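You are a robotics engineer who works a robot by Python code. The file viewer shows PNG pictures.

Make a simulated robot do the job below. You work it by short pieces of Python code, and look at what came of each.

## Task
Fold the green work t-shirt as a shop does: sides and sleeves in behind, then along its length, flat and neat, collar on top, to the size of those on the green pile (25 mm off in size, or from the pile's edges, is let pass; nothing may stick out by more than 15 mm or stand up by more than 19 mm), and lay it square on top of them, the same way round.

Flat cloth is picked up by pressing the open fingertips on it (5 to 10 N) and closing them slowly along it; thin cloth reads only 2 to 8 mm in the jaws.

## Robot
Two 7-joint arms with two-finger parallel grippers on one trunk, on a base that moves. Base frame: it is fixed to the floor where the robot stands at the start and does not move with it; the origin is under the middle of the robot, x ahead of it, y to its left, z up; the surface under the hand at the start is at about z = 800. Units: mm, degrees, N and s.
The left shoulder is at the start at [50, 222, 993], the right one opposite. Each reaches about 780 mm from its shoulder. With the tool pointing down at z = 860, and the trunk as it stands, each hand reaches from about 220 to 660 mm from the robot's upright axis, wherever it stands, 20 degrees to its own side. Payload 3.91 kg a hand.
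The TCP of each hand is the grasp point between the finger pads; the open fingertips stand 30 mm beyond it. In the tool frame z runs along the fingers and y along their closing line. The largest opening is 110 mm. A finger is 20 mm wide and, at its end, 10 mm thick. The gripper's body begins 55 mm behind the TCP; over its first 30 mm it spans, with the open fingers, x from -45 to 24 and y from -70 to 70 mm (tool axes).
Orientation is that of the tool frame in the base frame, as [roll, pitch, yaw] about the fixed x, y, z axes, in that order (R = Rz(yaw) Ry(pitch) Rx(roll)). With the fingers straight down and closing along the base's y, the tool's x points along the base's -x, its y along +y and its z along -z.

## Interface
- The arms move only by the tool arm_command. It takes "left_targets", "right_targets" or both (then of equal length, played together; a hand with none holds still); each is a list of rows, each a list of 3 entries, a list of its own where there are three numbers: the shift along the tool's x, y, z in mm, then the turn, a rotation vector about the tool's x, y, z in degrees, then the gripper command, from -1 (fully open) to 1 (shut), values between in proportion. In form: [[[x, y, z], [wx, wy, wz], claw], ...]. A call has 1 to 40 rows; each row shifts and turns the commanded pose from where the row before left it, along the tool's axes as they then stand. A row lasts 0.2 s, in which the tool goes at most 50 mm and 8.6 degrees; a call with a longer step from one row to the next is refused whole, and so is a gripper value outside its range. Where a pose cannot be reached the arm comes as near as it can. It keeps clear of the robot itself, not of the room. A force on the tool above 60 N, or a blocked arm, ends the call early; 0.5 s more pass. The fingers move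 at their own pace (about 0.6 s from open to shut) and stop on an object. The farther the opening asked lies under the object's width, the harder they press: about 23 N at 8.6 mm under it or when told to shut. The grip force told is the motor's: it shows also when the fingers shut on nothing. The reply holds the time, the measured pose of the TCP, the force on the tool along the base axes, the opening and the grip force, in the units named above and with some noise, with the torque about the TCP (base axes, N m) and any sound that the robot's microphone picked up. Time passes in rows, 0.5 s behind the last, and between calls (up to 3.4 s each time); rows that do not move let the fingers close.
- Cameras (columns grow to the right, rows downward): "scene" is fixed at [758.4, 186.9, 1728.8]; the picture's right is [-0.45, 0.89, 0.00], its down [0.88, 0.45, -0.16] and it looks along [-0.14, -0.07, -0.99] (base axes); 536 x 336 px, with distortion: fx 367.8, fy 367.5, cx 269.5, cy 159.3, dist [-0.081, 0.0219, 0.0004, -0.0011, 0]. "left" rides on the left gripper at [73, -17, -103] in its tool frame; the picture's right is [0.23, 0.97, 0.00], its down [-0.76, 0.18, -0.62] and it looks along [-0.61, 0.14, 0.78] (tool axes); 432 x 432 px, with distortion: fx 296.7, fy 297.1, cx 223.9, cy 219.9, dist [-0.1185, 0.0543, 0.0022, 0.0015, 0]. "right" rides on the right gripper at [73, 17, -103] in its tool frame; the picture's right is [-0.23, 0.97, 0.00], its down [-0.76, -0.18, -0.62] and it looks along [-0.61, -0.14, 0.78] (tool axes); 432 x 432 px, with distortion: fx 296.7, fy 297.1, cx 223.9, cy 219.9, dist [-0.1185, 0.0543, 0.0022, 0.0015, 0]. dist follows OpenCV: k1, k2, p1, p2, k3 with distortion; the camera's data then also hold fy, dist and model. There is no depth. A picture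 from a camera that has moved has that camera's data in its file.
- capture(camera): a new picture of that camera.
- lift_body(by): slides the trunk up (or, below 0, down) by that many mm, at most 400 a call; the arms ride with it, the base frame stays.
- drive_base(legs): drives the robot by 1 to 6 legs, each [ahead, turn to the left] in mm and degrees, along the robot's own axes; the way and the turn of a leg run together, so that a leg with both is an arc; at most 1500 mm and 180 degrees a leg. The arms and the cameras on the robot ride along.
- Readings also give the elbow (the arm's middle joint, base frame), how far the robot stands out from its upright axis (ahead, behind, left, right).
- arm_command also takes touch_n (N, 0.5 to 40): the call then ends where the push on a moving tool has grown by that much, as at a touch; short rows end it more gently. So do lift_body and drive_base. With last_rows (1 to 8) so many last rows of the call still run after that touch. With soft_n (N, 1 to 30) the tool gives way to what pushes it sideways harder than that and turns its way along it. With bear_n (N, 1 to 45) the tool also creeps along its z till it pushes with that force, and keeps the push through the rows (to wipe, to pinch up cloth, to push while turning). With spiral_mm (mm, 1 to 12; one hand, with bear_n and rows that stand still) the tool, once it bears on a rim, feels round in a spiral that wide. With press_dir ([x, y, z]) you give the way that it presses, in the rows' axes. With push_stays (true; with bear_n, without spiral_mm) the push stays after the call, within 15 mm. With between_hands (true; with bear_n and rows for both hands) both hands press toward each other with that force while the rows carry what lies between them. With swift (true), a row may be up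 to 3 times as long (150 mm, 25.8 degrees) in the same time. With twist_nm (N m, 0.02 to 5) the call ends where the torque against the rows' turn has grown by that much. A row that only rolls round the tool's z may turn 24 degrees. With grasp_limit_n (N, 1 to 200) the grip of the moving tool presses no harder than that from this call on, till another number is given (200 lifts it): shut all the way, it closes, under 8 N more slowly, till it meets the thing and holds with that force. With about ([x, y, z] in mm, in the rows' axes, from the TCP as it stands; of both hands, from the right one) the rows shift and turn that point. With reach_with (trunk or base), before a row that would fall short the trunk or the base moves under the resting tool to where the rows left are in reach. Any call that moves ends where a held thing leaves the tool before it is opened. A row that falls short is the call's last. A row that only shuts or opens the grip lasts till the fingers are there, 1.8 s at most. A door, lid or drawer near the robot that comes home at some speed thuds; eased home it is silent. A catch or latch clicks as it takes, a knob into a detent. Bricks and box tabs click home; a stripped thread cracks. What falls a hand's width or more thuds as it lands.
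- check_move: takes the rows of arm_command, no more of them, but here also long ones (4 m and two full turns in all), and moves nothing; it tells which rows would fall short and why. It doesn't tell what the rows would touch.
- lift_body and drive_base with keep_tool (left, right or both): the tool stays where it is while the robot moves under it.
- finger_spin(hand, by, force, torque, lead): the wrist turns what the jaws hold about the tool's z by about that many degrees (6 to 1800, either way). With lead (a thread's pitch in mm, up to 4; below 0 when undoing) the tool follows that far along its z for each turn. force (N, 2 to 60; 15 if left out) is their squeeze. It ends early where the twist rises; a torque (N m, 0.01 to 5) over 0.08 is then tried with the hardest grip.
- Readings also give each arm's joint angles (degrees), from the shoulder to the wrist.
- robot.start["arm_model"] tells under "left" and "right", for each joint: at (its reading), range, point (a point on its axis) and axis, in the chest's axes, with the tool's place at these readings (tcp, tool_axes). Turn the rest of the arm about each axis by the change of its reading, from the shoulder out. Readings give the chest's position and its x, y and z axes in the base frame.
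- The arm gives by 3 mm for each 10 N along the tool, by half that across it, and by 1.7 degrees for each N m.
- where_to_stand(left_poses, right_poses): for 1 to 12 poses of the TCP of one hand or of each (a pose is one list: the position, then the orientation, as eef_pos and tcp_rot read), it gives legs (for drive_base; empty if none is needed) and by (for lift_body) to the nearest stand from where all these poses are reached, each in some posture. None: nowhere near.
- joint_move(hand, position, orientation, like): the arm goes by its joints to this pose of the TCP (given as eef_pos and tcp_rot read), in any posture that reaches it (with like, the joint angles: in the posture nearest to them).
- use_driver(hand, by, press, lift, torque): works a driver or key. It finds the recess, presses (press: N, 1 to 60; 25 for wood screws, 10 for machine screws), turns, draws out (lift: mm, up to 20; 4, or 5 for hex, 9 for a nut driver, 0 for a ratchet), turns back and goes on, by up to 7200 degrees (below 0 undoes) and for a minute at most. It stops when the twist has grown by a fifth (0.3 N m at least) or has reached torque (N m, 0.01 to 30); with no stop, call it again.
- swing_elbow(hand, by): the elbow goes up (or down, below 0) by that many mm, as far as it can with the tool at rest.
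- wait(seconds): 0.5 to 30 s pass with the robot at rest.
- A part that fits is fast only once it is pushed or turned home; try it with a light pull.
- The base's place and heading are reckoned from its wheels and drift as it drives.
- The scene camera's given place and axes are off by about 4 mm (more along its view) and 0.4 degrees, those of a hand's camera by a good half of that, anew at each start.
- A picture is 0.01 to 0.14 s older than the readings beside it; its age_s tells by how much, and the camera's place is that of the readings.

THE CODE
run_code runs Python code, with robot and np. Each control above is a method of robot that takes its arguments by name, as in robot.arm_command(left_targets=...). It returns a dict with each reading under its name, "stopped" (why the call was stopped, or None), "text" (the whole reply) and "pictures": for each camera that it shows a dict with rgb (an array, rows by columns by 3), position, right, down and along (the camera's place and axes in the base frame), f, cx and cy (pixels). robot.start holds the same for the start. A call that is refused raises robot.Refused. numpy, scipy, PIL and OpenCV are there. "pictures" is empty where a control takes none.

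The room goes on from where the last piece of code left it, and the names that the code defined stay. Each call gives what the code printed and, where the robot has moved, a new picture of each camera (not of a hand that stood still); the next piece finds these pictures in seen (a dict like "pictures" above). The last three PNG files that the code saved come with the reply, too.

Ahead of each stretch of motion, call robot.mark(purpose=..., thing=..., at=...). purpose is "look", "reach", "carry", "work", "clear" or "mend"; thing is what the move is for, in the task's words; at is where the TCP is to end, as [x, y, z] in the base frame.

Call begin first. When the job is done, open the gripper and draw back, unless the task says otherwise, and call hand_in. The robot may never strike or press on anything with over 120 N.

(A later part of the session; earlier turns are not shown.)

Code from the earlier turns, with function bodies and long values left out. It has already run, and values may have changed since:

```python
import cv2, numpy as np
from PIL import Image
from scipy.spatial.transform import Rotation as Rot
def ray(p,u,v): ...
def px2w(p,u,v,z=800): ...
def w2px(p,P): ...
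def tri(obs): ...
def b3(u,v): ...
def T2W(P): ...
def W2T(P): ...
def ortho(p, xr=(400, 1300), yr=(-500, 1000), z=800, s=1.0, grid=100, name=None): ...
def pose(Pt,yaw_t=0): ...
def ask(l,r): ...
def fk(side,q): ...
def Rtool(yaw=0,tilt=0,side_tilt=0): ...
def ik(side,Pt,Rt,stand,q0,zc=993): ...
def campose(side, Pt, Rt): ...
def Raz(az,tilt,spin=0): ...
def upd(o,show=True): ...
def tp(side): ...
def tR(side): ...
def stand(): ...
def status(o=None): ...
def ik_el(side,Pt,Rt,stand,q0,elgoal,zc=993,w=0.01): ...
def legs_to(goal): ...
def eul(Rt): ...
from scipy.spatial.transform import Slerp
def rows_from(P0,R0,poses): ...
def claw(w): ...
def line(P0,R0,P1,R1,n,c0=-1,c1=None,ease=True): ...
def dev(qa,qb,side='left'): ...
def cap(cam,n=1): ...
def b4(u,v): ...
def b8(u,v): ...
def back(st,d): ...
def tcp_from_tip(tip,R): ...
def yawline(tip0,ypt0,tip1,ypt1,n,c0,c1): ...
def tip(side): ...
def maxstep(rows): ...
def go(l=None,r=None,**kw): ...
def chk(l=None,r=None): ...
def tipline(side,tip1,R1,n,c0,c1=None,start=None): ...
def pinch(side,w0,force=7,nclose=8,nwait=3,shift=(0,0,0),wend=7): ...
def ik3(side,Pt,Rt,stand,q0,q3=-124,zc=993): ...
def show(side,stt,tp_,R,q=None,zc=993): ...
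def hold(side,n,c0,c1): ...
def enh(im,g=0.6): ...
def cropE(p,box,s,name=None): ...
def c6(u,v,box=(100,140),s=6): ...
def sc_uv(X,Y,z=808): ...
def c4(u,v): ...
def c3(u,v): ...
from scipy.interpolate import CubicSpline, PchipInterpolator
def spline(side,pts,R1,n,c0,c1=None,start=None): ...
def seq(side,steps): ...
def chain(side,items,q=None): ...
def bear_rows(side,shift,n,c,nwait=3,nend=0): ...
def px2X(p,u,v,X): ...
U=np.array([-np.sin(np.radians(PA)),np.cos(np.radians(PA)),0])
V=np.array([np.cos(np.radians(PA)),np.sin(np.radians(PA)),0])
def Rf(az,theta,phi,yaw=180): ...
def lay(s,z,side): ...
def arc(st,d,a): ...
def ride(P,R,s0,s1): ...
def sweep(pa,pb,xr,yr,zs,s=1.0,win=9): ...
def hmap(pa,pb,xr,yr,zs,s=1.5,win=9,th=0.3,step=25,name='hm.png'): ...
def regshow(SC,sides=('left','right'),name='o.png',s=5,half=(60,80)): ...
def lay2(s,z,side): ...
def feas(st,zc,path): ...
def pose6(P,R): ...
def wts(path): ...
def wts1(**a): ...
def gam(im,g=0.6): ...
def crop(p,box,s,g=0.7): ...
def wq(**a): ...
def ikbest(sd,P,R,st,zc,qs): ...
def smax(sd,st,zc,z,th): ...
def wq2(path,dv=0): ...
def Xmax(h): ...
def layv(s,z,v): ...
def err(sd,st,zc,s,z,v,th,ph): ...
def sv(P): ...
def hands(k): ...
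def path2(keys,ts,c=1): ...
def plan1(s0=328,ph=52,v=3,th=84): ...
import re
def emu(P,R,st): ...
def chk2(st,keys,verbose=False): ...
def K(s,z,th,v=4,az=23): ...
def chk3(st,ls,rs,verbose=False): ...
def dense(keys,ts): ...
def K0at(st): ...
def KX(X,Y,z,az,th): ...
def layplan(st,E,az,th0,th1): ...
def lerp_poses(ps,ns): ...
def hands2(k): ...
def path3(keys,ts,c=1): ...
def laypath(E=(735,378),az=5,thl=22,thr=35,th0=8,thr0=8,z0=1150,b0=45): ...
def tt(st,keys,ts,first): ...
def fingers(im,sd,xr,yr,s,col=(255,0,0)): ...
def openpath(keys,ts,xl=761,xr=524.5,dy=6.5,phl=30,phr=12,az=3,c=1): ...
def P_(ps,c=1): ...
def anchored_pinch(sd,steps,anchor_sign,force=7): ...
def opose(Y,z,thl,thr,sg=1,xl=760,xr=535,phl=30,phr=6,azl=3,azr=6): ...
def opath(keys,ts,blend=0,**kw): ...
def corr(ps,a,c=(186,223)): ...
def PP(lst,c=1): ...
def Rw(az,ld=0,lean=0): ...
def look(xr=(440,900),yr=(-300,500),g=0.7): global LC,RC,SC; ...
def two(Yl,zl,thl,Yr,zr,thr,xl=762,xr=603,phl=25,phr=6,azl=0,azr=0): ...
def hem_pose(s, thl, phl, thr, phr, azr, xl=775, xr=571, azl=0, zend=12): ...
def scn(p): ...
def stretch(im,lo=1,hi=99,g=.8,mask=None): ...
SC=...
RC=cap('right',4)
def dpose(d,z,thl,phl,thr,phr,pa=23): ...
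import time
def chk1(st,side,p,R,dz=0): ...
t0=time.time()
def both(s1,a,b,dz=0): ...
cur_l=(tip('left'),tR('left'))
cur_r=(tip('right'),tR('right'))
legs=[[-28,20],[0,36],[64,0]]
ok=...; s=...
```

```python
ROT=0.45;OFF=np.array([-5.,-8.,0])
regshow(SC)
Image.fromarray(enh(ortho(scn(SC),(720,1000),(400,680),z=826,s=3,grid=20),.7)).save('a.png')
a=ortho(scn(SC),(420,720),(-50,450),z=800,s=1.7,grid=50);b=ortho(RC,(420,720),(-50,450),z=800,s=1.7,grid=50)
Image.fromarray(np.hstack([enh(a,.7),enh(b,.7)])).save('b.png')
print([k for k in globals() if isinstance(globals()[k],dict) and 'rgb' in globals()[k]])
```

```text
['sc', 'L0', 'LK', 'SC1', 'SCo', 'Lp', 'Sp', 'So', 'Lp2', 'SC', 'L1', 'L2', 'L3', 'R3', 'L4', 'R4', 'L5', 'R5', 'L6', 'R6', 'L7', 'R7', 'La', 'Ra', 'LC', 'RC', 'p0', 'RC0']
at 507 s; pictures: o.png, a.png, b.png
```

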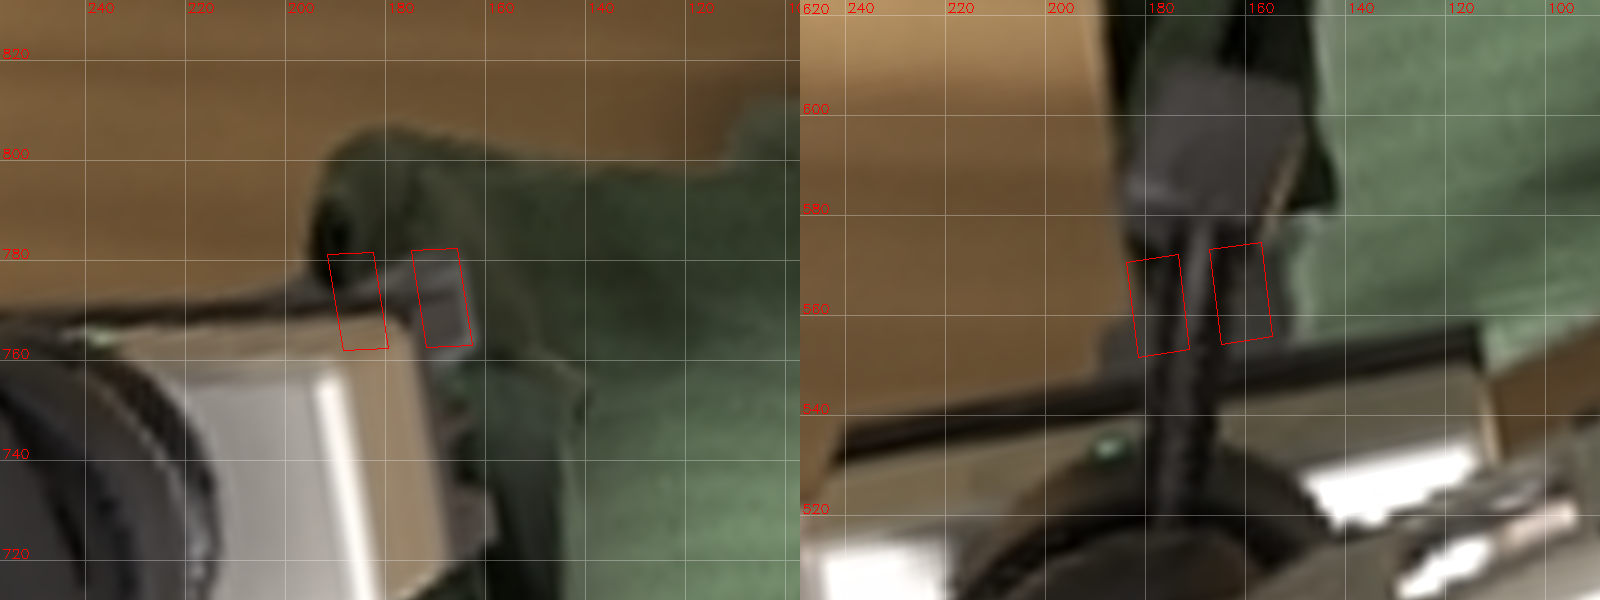

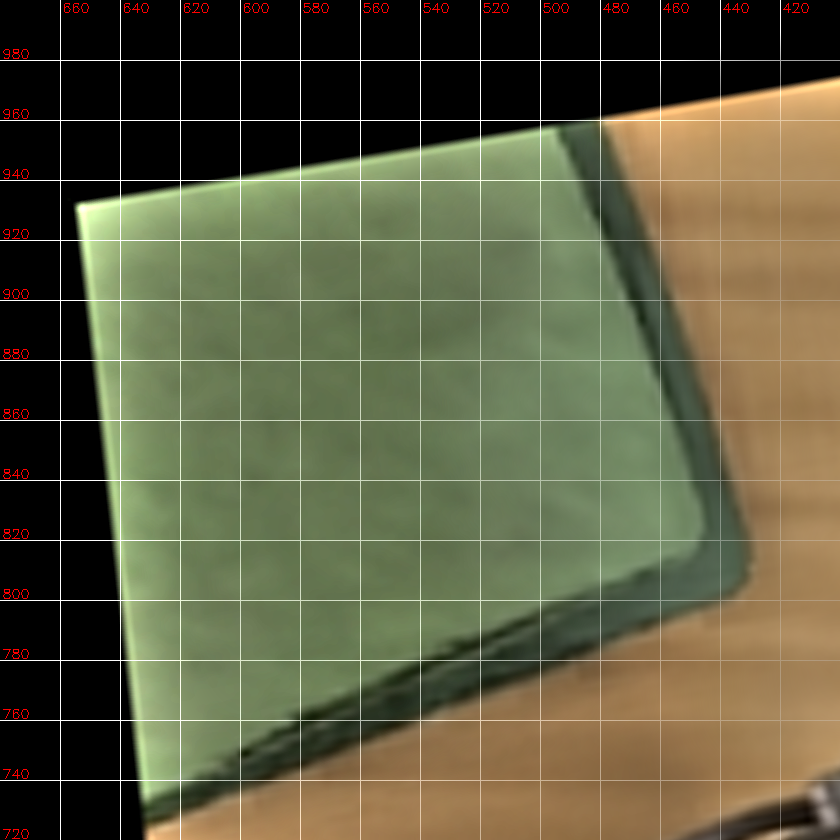

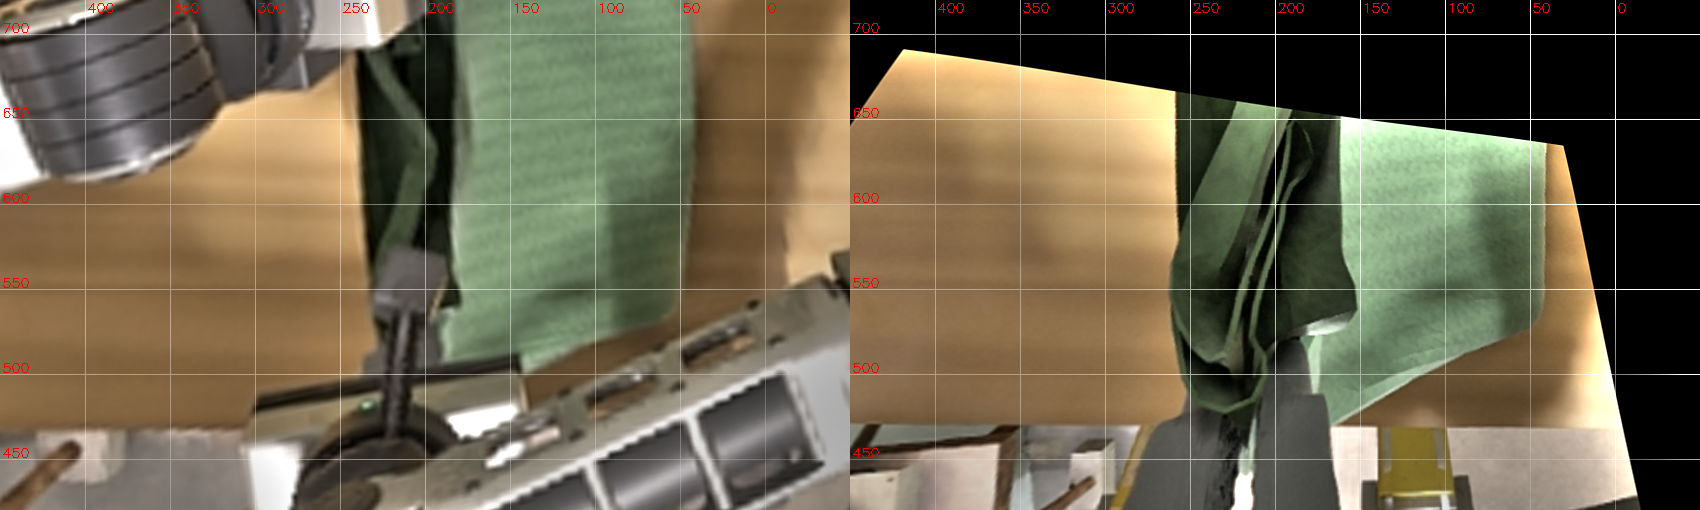

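```python
F0=np.array([938.,488.,0]);st=stand()
print(sv(tip('left')),sv(tip('right')),np.linalg.norm(tip('left')-tip('right')))
VL,VR=108,-101
for h in(3.2,22):
  s1=(st[0],st[1],h)
  for s,z in((-60,1120),(-30,1118),(0,1098),(62,1048),(135,985),(200,925),(272,860)):
    if h>10 and s<100: continue
    out=[]
    for lnl,lnr in((30,20),(36,28),(42,36),(48,44),(54,52),(60,58)):
        f=max(0,s/272)
        a=(layv(s,z,VL),Rw(23,10+25*f,lnl));b=(layv(s,z,VR),Rw(28+12*f,48+32*f,lnr))
        r=chk3(s1,[a],[b]);out.append(''.join(k+v[2][:-2]+v[1][4:7] for k,v in r.items() if v) or 'ok')
    print(h,s,out)
```

```text
[-221.38722669 -274.1796075   961.7010667 ] [-147.03347403 -469.64133025  961.86869193] 209.12626256201904
3.2 -60 ['l119armr88arm', 'l87armr52arm', 'l54armr13arm', 'l17arm', 'ok', 'ok']
3.2 -30 ['l104armr76arm', 'l71armr47arm', 'l34armr8arm', 'ok', 'ok', 'ok']
3.2 0 ['l79armr67arm', 'l44armr30arm', 'l5arm', 'ok', 'ok', 'ok']
3.2 62 ['l31armr65t 2', 'r36t 2', 'r4t 2', 'ok', 'ok', 'ok']
3.2 135 ['r102t 2', 'r75t 2', 'r47t 2', 'r17t 2', 'ok', 'ok']
3.2 200 ['r147t 2', 'r123t 2', 'r97t 2', 'r71t 2', 'r47t 2', 'r31t 2']
3.2 272 ['r208t 2', 'r185t 2', 'r162t 2', 'r139t 2', 'r117t 2', 'r102t 2']
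22 135 ['l105armr86arm', 'l77armr72arm', 'l43armr37arm', 'l13armr10arm', 'ok', 'ok']
22 200 ['l89armr81arm', 'l60armr60arm', 'l35armr41arm', 'ok', 'ok', 'ok']
22 272 ['l96armr96t 2', 'l60t 7r69t 2', 'l36armr42t 2', 'l12armr19t 2', 'ok', 'ok']
at 507 s; pictures: scene
```

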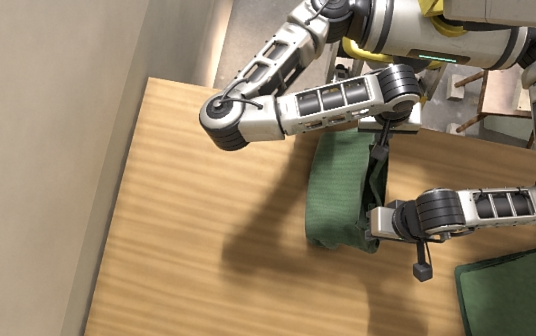

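```python
def path(side,pts,Rs,n,prof=None,c=1,start=None):
    """pts,Rs: waypoints of tip and orientation (None = interpolate)"""
    t0,R0=(tip(side),tR(side)) if start is None else start
    P=np.array([t0]+[np.array(p,float) for p in pts]);d=np.r_[0,np.cumsum(np.linalg.norm(np.diff(P,axis=0),axis=1))];d/=d[-1]
    return P,d,[R0]+Rs
def path2(lp,lR,rp,rR,n,prof):
    Pl,dl,Rl=path('left',lp,lR,n);Pr,dr,Rr=path('right',rp,rR,n);d=(dl+dr)/2;out=[]
    for P,Rs in((Pl,Rl),(Pr,Rr)):
        cs=CubicSpline(d,P,bc_type='natural');ix=[i for i,R in enumerate(Rs) if R is not None]
        sl=Slerp(d[ix],Rot.from_matrix([Rs[i] for i in ix]));o=[]
        for i in range(1,n+1):
            s=min(1,prof(i/n));R=sl(s).as_matrix();o.append((tcp_from_tip(cs(s),R),R,1))
        out.append(o)
    return out
prof=lambda t:0.15*t+0.85*(3*t*t-2*t**3)
lp=[(779,238,1030),(826,312,1098),(940,415,1122),layv(-35,1120,VL)]
rp=[(571,224,1030),(622,274,1098),(744,345,1122),layv(-35,1120,VR)]
lR=[None,Rw(10,-5,22),None,Rw(23,10,50)];rR=[None,Rw(14,35,16),None,Rw(27,48,42)]
L,R_=path2(lp,lR,rp,rR,22,prof)
print([round(np.linalg.norm((a[0]+30*a[1][:,2])-(b[0]+30*b[1][:,2]))) for a,b in zip(L,R_)])
if chk(L,R_):
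    robot.mark(purpose='carry',thing='green t-shirt',at=T2W(L[-1][0]).tolist())
    o=go(L,R_);status(o);look((600,1150),(150,750))
```

```text
[209, 209, 209, 209, 209, 208, 208, 208, 208, 207, 207, 208, 208, 208, 208, 208, 209, 209, 209, 209, 209, 209]
L (np.float64(31.2), np.float64(3.36))
R (np.float64(28.9), np.float64(3.15))
every row is in reach
stopped: None t 511.6
  left [1028.8  493.8 1138.7] F [ 1.7 -0.1 -0.2] w 8.2 gf 20.6 elb [ 618.  498. 1159.] q [ 106.   11.  -75.   24.   63.  -65. -146.]
  right [ 845.8  401.8 1141.4] F [-1.5  3.2 -0.4] w 6.2 gf 15.4 elb [ 634.   72. 1174.] q [109.  -6. -75.  52. -95.  72.  38.]
  stand [298.4 220.4   3.2] chest [226.0, 296.4, 1072.1]
stopped: None t 511.6
  left [1028.8  493.8 1138.7] F [ 1.7 -0.1 -0.2] w 8.2 gf 20.6 elb [ 618.  498. 1159.] q [ 106.   11.  -75.   24.   63.  -65. -146.]
  right [ 845.8  401.8 1141.4] F [-1.5  3.2 -0.4] w 6.2 gf 15.4 elb [ 634.   72. 1174.] q [109.  -6. -75.  52. -95.  72.  38.]
  stand [298.4 220.4   3.2] chest [226.0, 296.4, 1072.1]
at 512 s; pictures: scene, right, left, b.png, a.png
```

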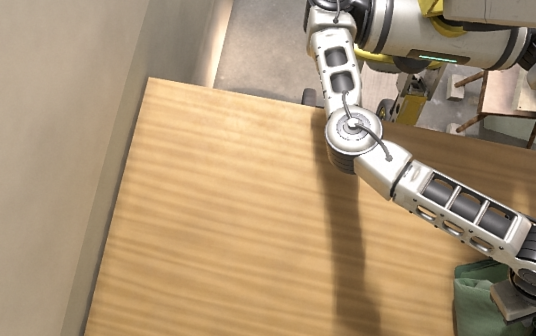

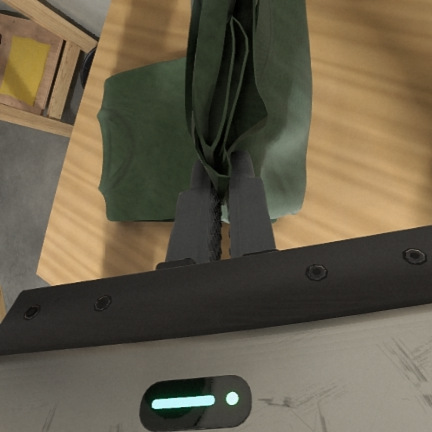

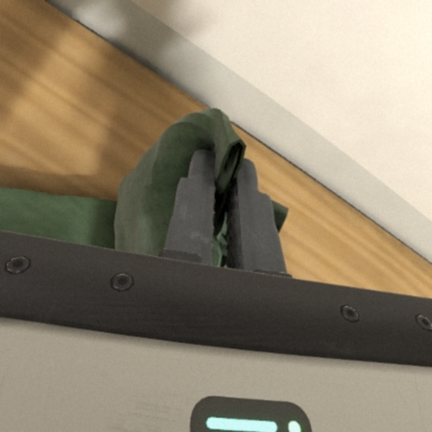

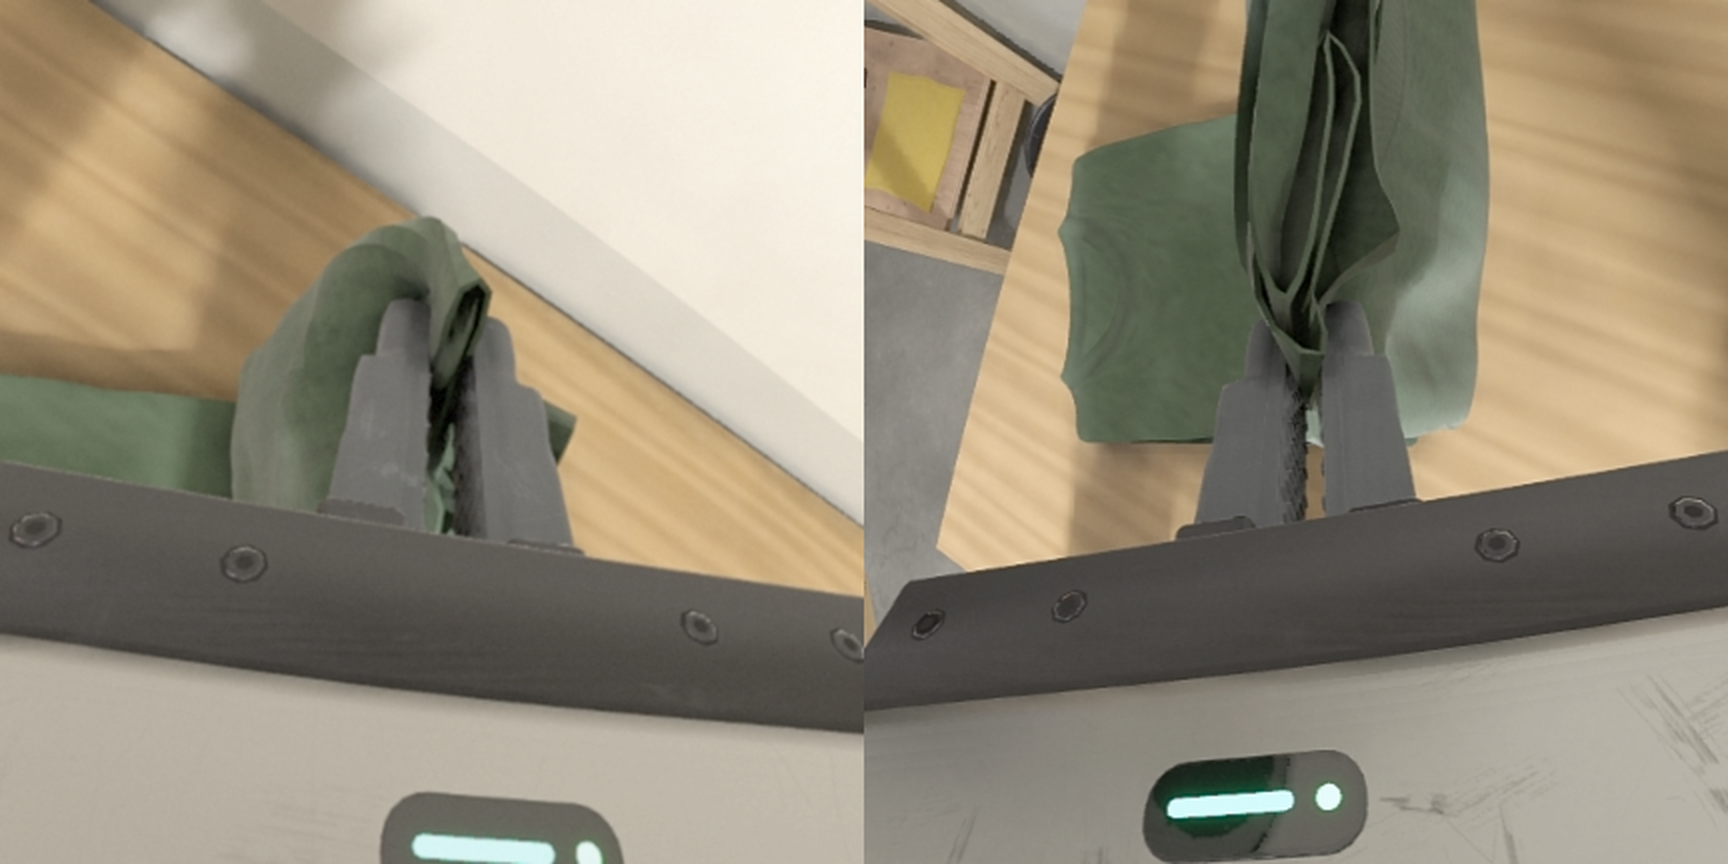

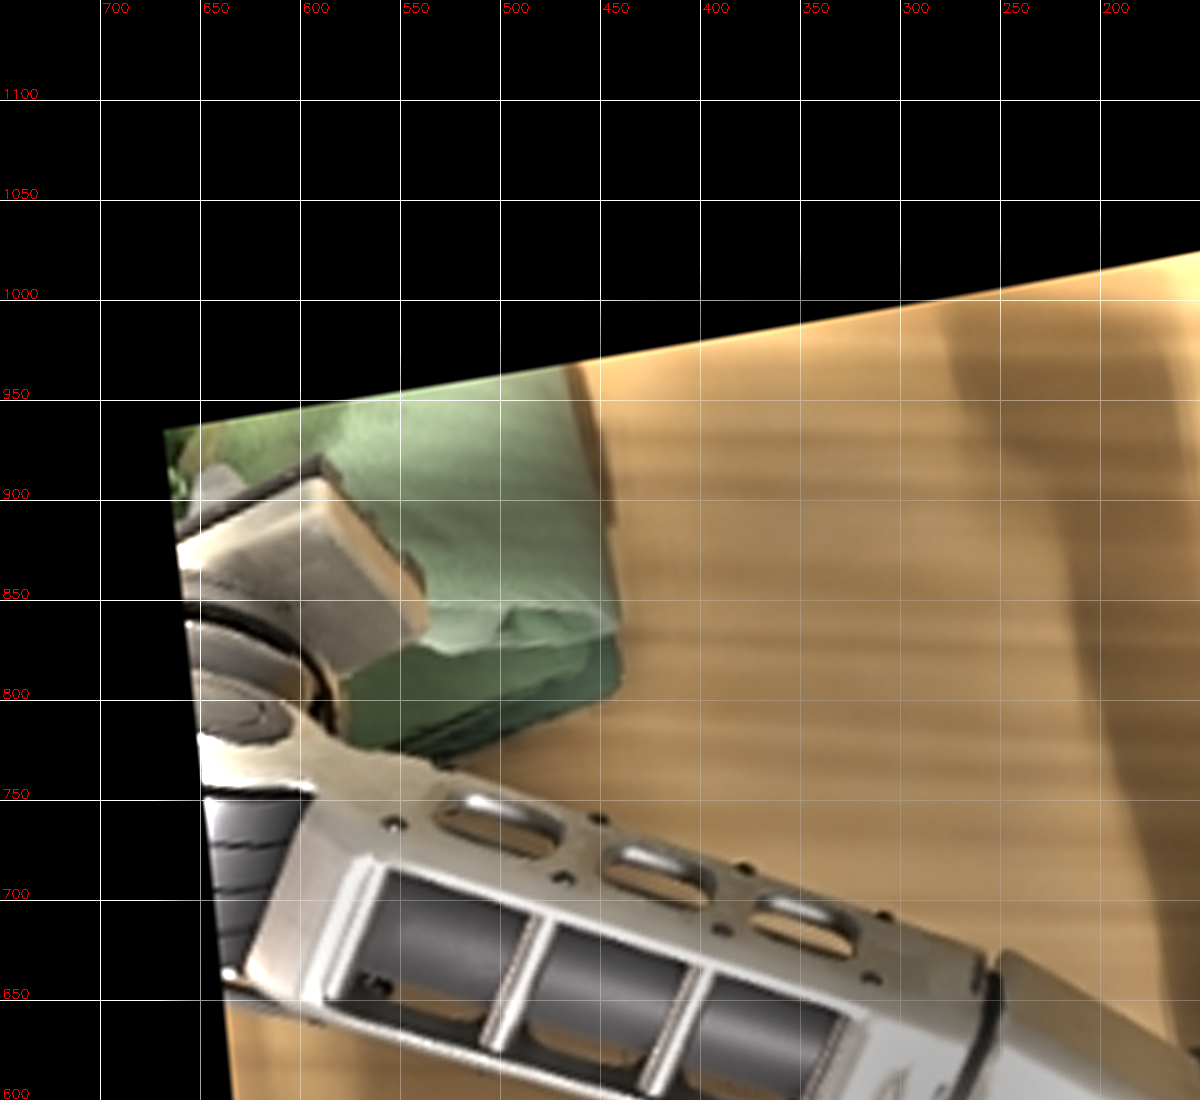

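```python
RC=cap('right',8);SC=cap('scene',8);LC=cap('left',4)
def orthoP(p,sr=(-60,420),vr=(-200,200),z=828,s=2.0,grid=20,lab=True):
    # pile frame: columns run from +s (left) to -s, rows from +v (top) to -v
    ss=np.arange(sr[1],sr[0],-1/s);vv=np.arange(vr[1],vr[0],-1/s);S,Vv=np.meshgrid(ss,vv)
    P=F0+S[...,None]*U+Vv[...,None]*V+np.array([0,0,z]);Pw=P.reshape(-1,3)@Rot.from_euler('z',16.2,degrees=True).as_matrix().T
    uv=w2px(p,Pw).reshape(S.shape+(2,)).astype(np.float32)
    im=cv2.remap(p['rgb'],uv[...,0],uv[...,1],cv2.INTER_CUBIC)
    dd=(Pw-p['position']);cs=(dd@p['along'])/np.linalg.norm(dd,axis=1);im[(cs<0.55).reshape(S.shape)]=0
    ov=im.copy()
    for a in range(int(np.ceil(sr[0]/grid))*grid,sr[1]+1,grid):
        x=int((sr[1]-a)*s);cv2.line(ov,(x,0),(x,im.shape[0]),(255,255,255),1)
    for a in range(int(np.ceil(vr[0]/grid))*grid,vr[1]+1,grid):
        y=int((vr[1]-a)*s);cv2.line(ov,(0,y),(im.shape[1],y),(255,255,255),1)
    im=cv2.addWeighted(ov,.25,im,.75,0);st_=grid*(2 if grid*s<45 else 1)
    for a in range(int(np.ceil(sr[0]/st_))*st_,sr[1]+1,st_): cv2.putText(im,str(a),(int((sr[1]-a)*s)+2,12),0,.42,(255,0,0),1)
    for a in range(int(np.ceil(vr[0]/st_))*st_,vr[1]+1,st_): cv2.putText(im,str(a),(2,int((vr[1]-a)*s)-2),0,.42,(255,0,0),1)
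    return im
print(T2W([100,0,0]))
Image.fromarray(gam(orthoP(RC,s=2.4),.7)).save('a.png')
Image.fromarray(gam(RC['rgb'][120:260,220:340],.7)).resize((840,980),Image.LANCZOS).save('b.png')
Image.fromarray(gam(SC['rgb'][240:336,436:536],.7)).resize((1000,960),Image.LANCZOS).save('c.png')
```

```text
[96.02936857 27.8991106   0.        ]
at 512 s; pictures: a.png, b.png, c.png
```

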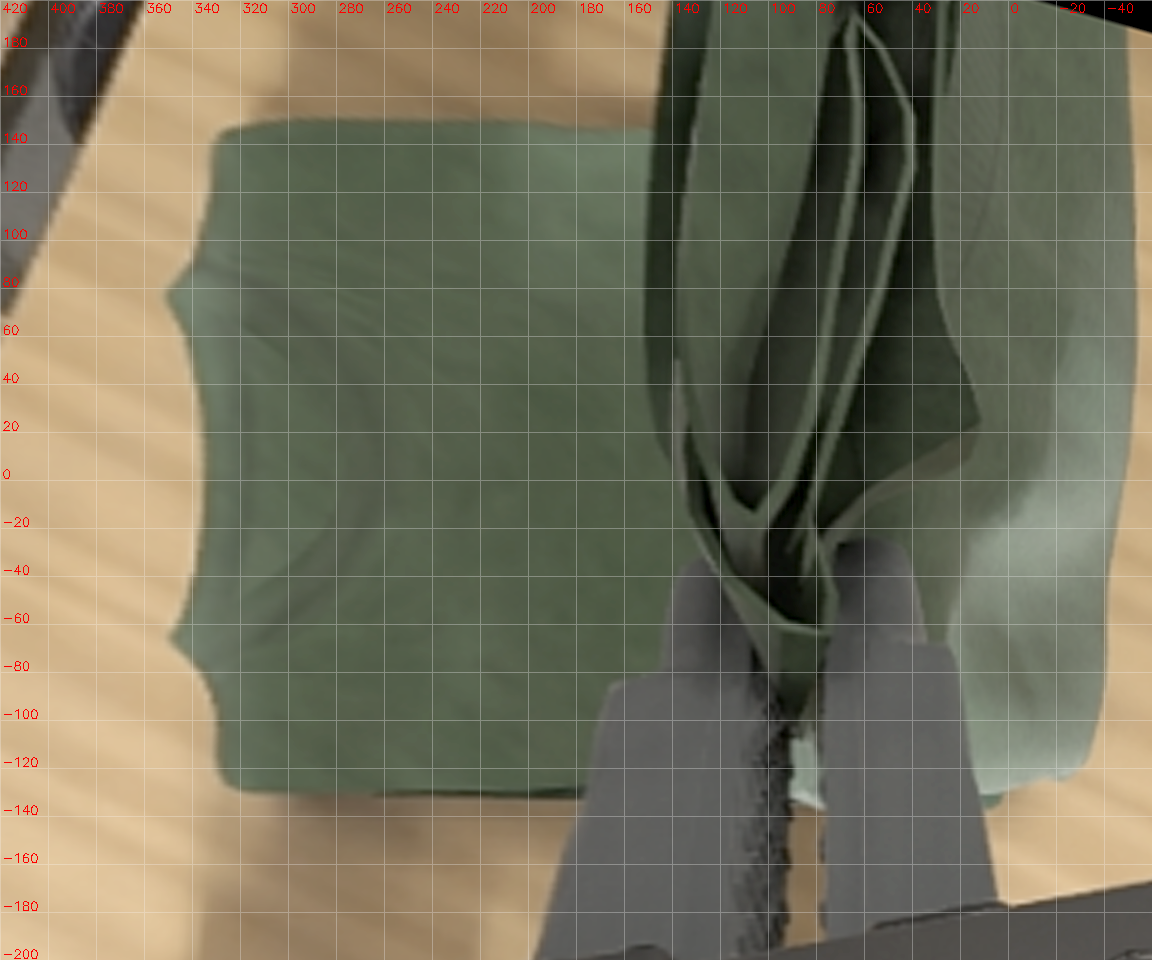

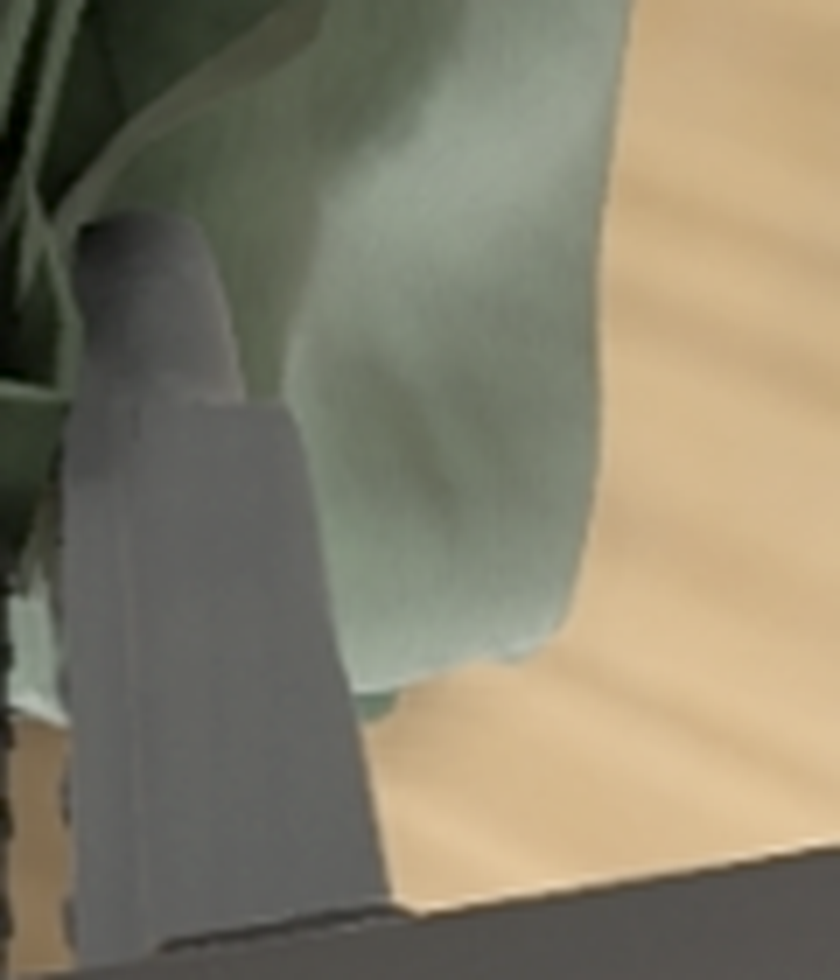

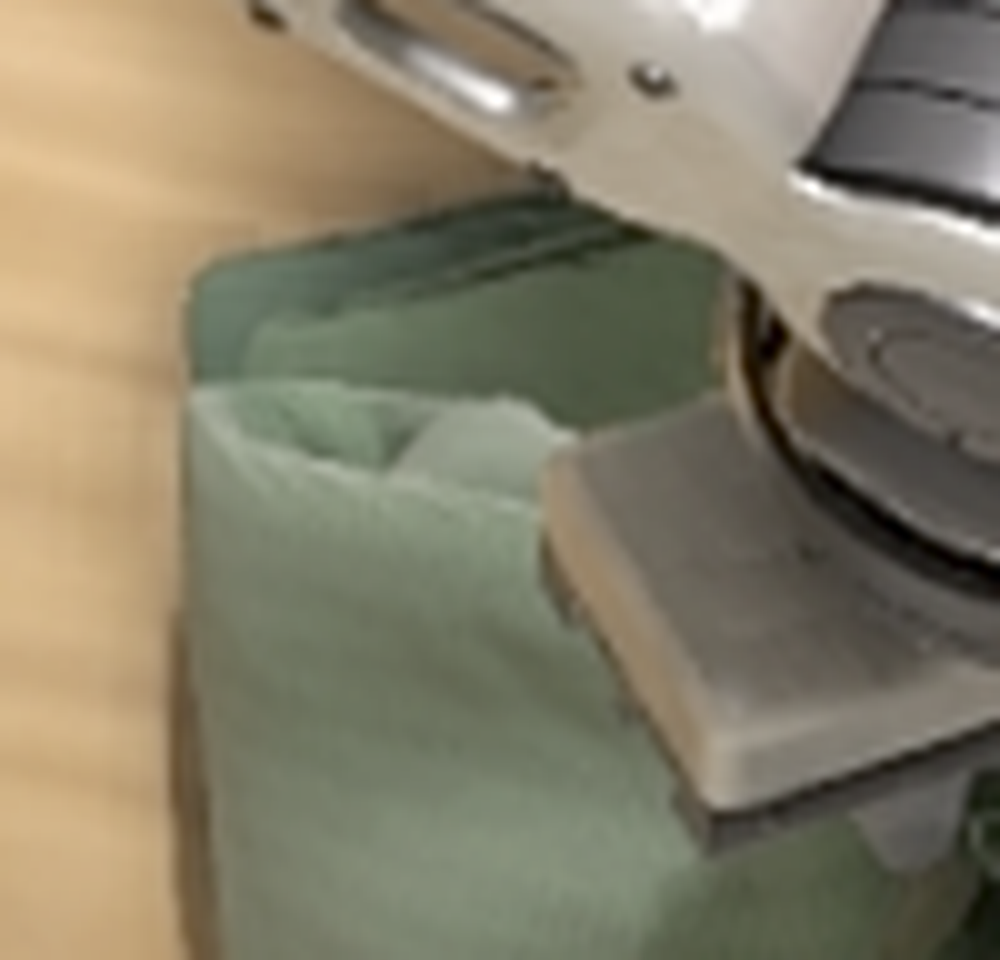

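```python
P,e=tri([(scn(SC),455.5,279),(RC,298,211.5)]);print(sv(W2T(P)),e)
for z in(830,845,860):
    print(z,[sv(W2T(px2w(scn(SC),u,v,z))).round() for u,v in((455,279),(455,300),(457,335))], sv(W2T(px2w(RC,298,211.5,z))).round(), sv(W2T(px2w(LC,117,205,z))).round())
print(sv(tip('left')),sv(tip('right')))
Image.fromarray(gam(orthoP(LC,s=2.0,vr=(-100,260)),.7)).save('a.png')
```

```text
[ -32.96806603 -125.24261684  875.57693486] [5.080012181310254, 5.080012181310021]
830 [array([ -10., -117.,  830.]), array([-23., -70., 830.]), array([-38.,  10., 830.])] [ -30. -121.  830.] [ 23. 137. 830.]
845 [array([ -17., -121.,  845.]), array([-29., -74., 845.]), array([-45.,   4., 845.])] [ -32. -121.  845.] [ 22. 134. 845.]
860 [array([ -24., -125.,  860.]), array([-36., -79., 860.]), array([-51.,  -2., 860.])] [ -34. -121.  860.] [ 22. 132. 860.]
[ -35.41222863  108.14726139 1119.32971597] [ -34.71321364 -100.4089283  1119.13299727]
at 512 s; pictures: a.png
```

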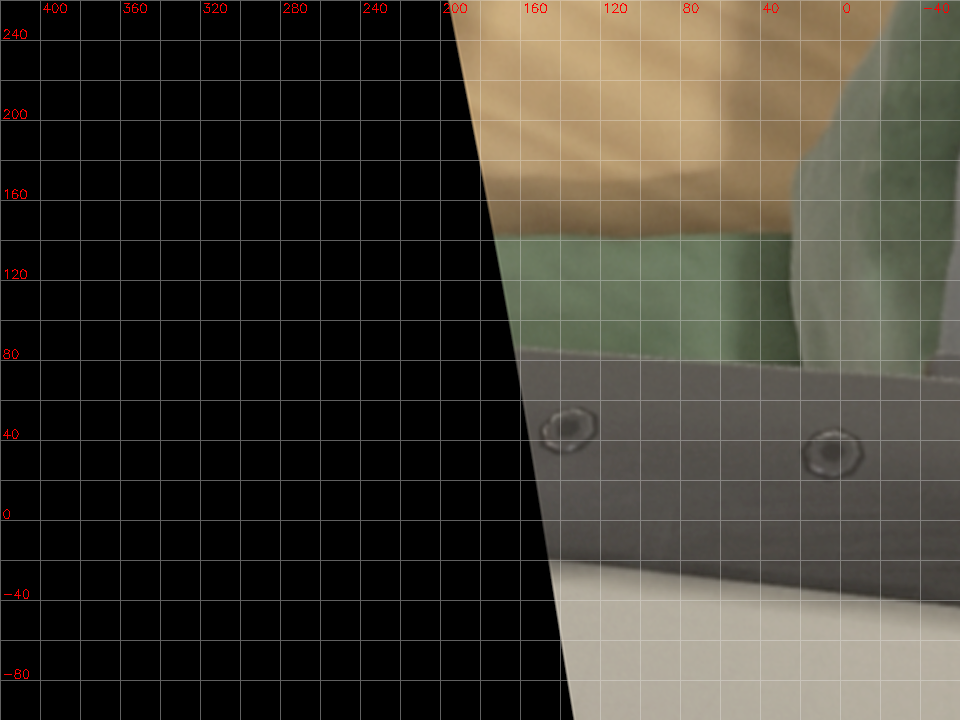

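```python
lp=[layv(-3,1096,109),layv(62,1044,111),layv(136,981,112)];rp=[layv(-3,1096,-100),layv(62,1044,-98),layv(136,981,-97)]
lR=[None,Rw(23,16,49),Rw(23,22,54)];rR=[None,Rw(30,56,44),Rw(34,65,52)]
L,R_=path2(lp,lR,rp,rR,12,lambda t:0.5*t+0.5*(3*t*t-2*t**3))
def lookP(n=6):
    global SC,LC,RC
    SC=cap('scene',n);LC=cap('left',n);RC=cap('right',n)
    Image.fromarray(np.hstack([gam(LC['rgb'],.7),gam(RC['rgb'],.7)])).resize((1728,864),Image.LANCZOS).save('b.png')
    Image.fromarray(np.hstack([gam(orthoP(scn(SC),sr=(-80,240),vr=(-200,100),z=835,s=2.6),.7),gam(orthoP(RC,sr=(-80,400),vr=(-200,200),z=835,s=1.95),.7)[:780]])).save('a.png')
if chk(L,R_):
    robot.mark(purpose='carry',thing='green t-shirt',at=T2W(L[-1][0]).tolist())
    o=go(L,R_);status(o);lookP()
```

```text
L (np.float64(22.5), np.float64(1.64))
R (np.float64(22.6), np.float64(2.37))
every row is in reach
stopped: None t 515.0
  left [965.2 647.2 999. ] F [ 2.5 -2.6  0.8] w 8.2 gf 19.8 elb [ 545.  660. 1077.] q [  90.   46.  -83.   68.   49.  -57. -129.]
  right [ 785.7  553.8 1000.1] F [-2.5  0.9  1.4] w 6.2 gf 15.6 elb [ 622.  149. 1084.] q [  92.  -22.  -82.   48. -104.   45.   44.]
  stand [298.4 220.4   3.2] chest [226.0, 296.4, 1072.5]
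stopped: None t 515.0
  left [965.2 647.2 999. ] F [ 2.5 -2.6  0.8] w 8.2 gf 19.8 elb [ 545.  660. 1077.] q [  90.   46.  -83.   68.   49.  -57. -129.]
  right [ 785.7  553.8 1000.1] F [-2.5  0.9  1.4] w 6.2 gf 15.6 elb [ 622.  149. 1084.] q [  92.  -22.  -82.   48. -104.   45.   44.]
  stand [298.4 220.4   3.2] chest [226.0, 296.4, 1072.5]
Traceback (most recent call last):
  File "code211", line 11, in <module>
    o=go(L,R_);status(o);lookP()
                         ~~~~~^^
  File "code211", line 8, in lookP
    Image.fromarray(np.hstack([gam(orthoP(scn(SC),sr=(-80,240),vr=(-200,100),z=835,s=2.6),.7),gam(orthoP(RC,sr=(-80,400),vr=(-200,200),z=835,s=1.95),.7)[:780]])).save('a.png')
                    ~~~~~~~~~^^^^^^^^^^^^^^^^^^^^^^^^^^^^^^^^^^^^^^^^^^^^^^^^^^^^^^^^^^^^^^^^^^^^^^^^^^^^^^^^^^^^^^^^^^^^^^^^^^^^^^^^^^^^^^^^^^^^^^^^^^^^^^^^^^^
ValueError: all the input array dimensions except for the concatenation axis must match exactly, but along dimension 0, the array at index 0 has size 781 and the array at index 1 has size 780
at 516 s; pictures: scene, right, left, b.png
```

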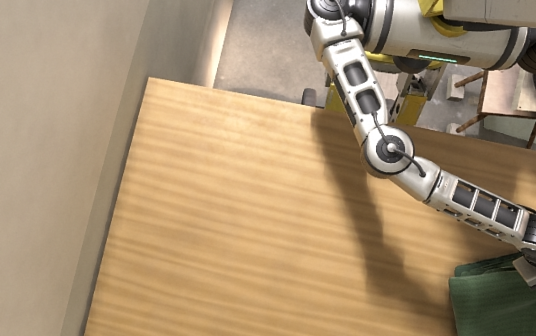

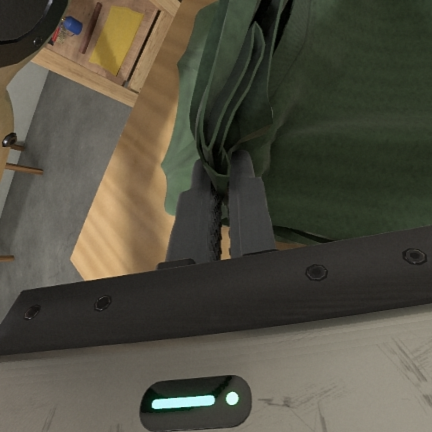

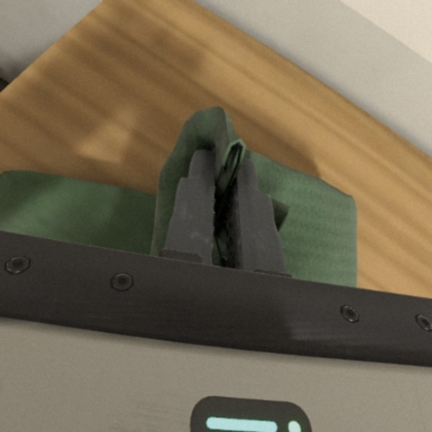

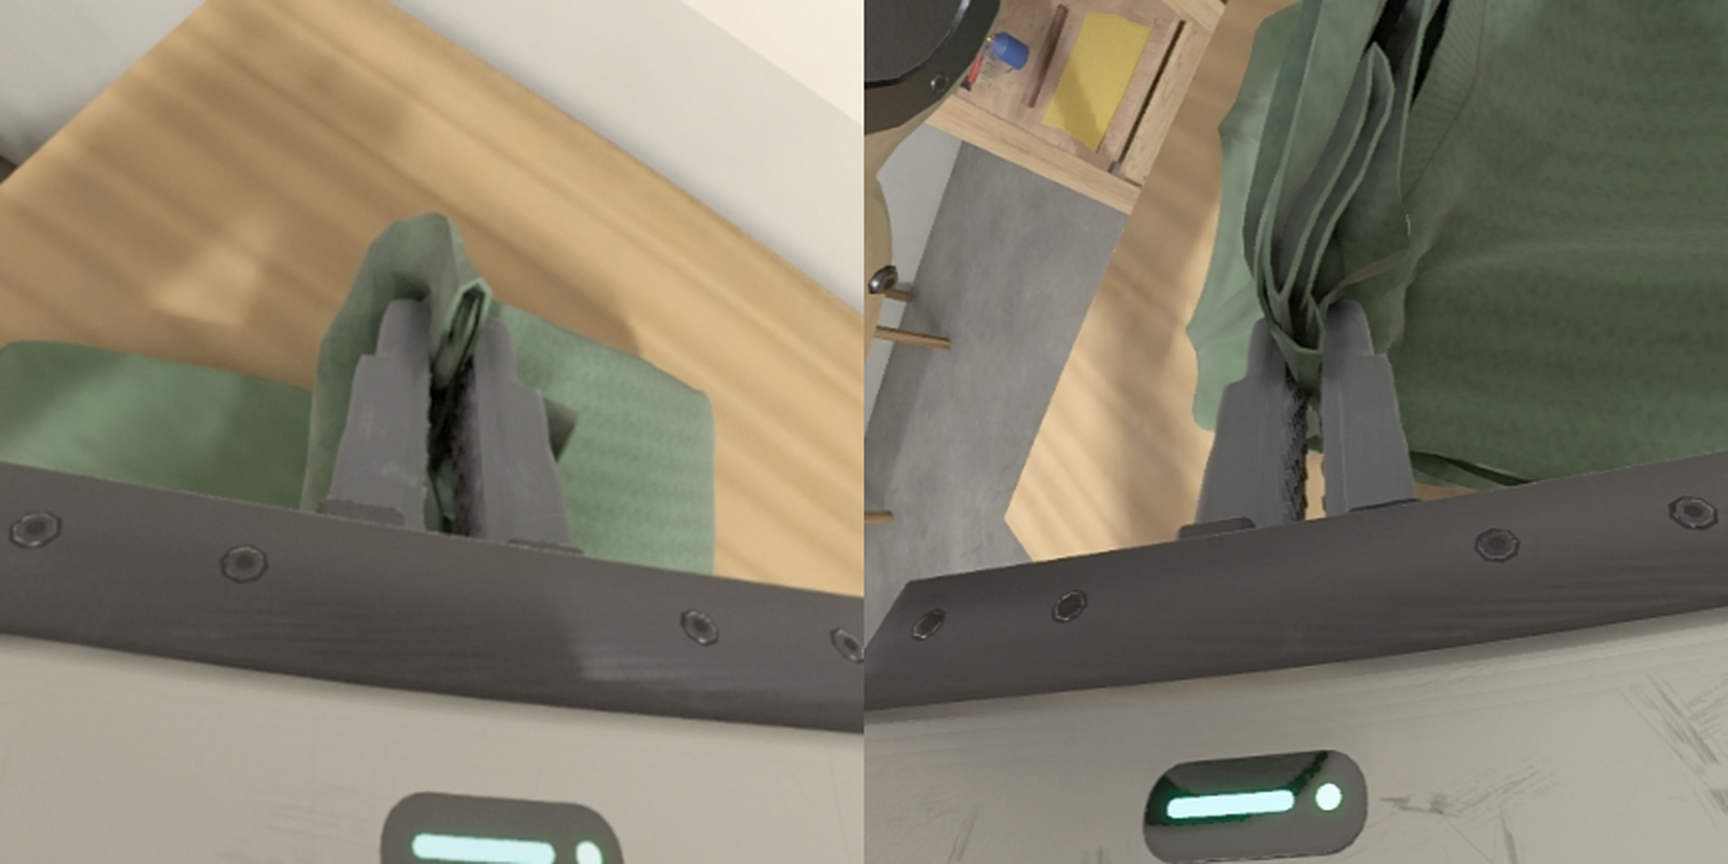

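```python
def hcat(ims):
    H=max(i.shape[0] for i in ims);return np.hstack([np.pad(i,((0,H-i.shape[0]),(0,4),(0,0))) for i in ims])
def lookP(n=6,z=835):
    global SC,LC,RC
    SC=cap('scene',n);LC=cap('left',n);RC=cap('right',n)
    Image.fromarray(np.hstack([gam(LC['rgb'],.7),gam(RC['rgb'],.6)])).resize((1728,864),Image.LANCZOS).save('b.png')
    Image.fromarray(hcat([gam(orthoP(scn(SC),sr=(-80,240),vr=(-200,100),z=z,s=2.6),.6),gam(orthoP(LC,sr=(-80,400),vr=(-200,200),z=z,s=1.95),.7)])).save('a.png')
    Image.fromarray(gam(orthoP(RC,sr=(-80,400),vr=(-200,200),z=z,s=2.2),.55)).save('c.png')
lookP()
```

```text
at 520 s; pictures: b.png, a.png, c.png
```

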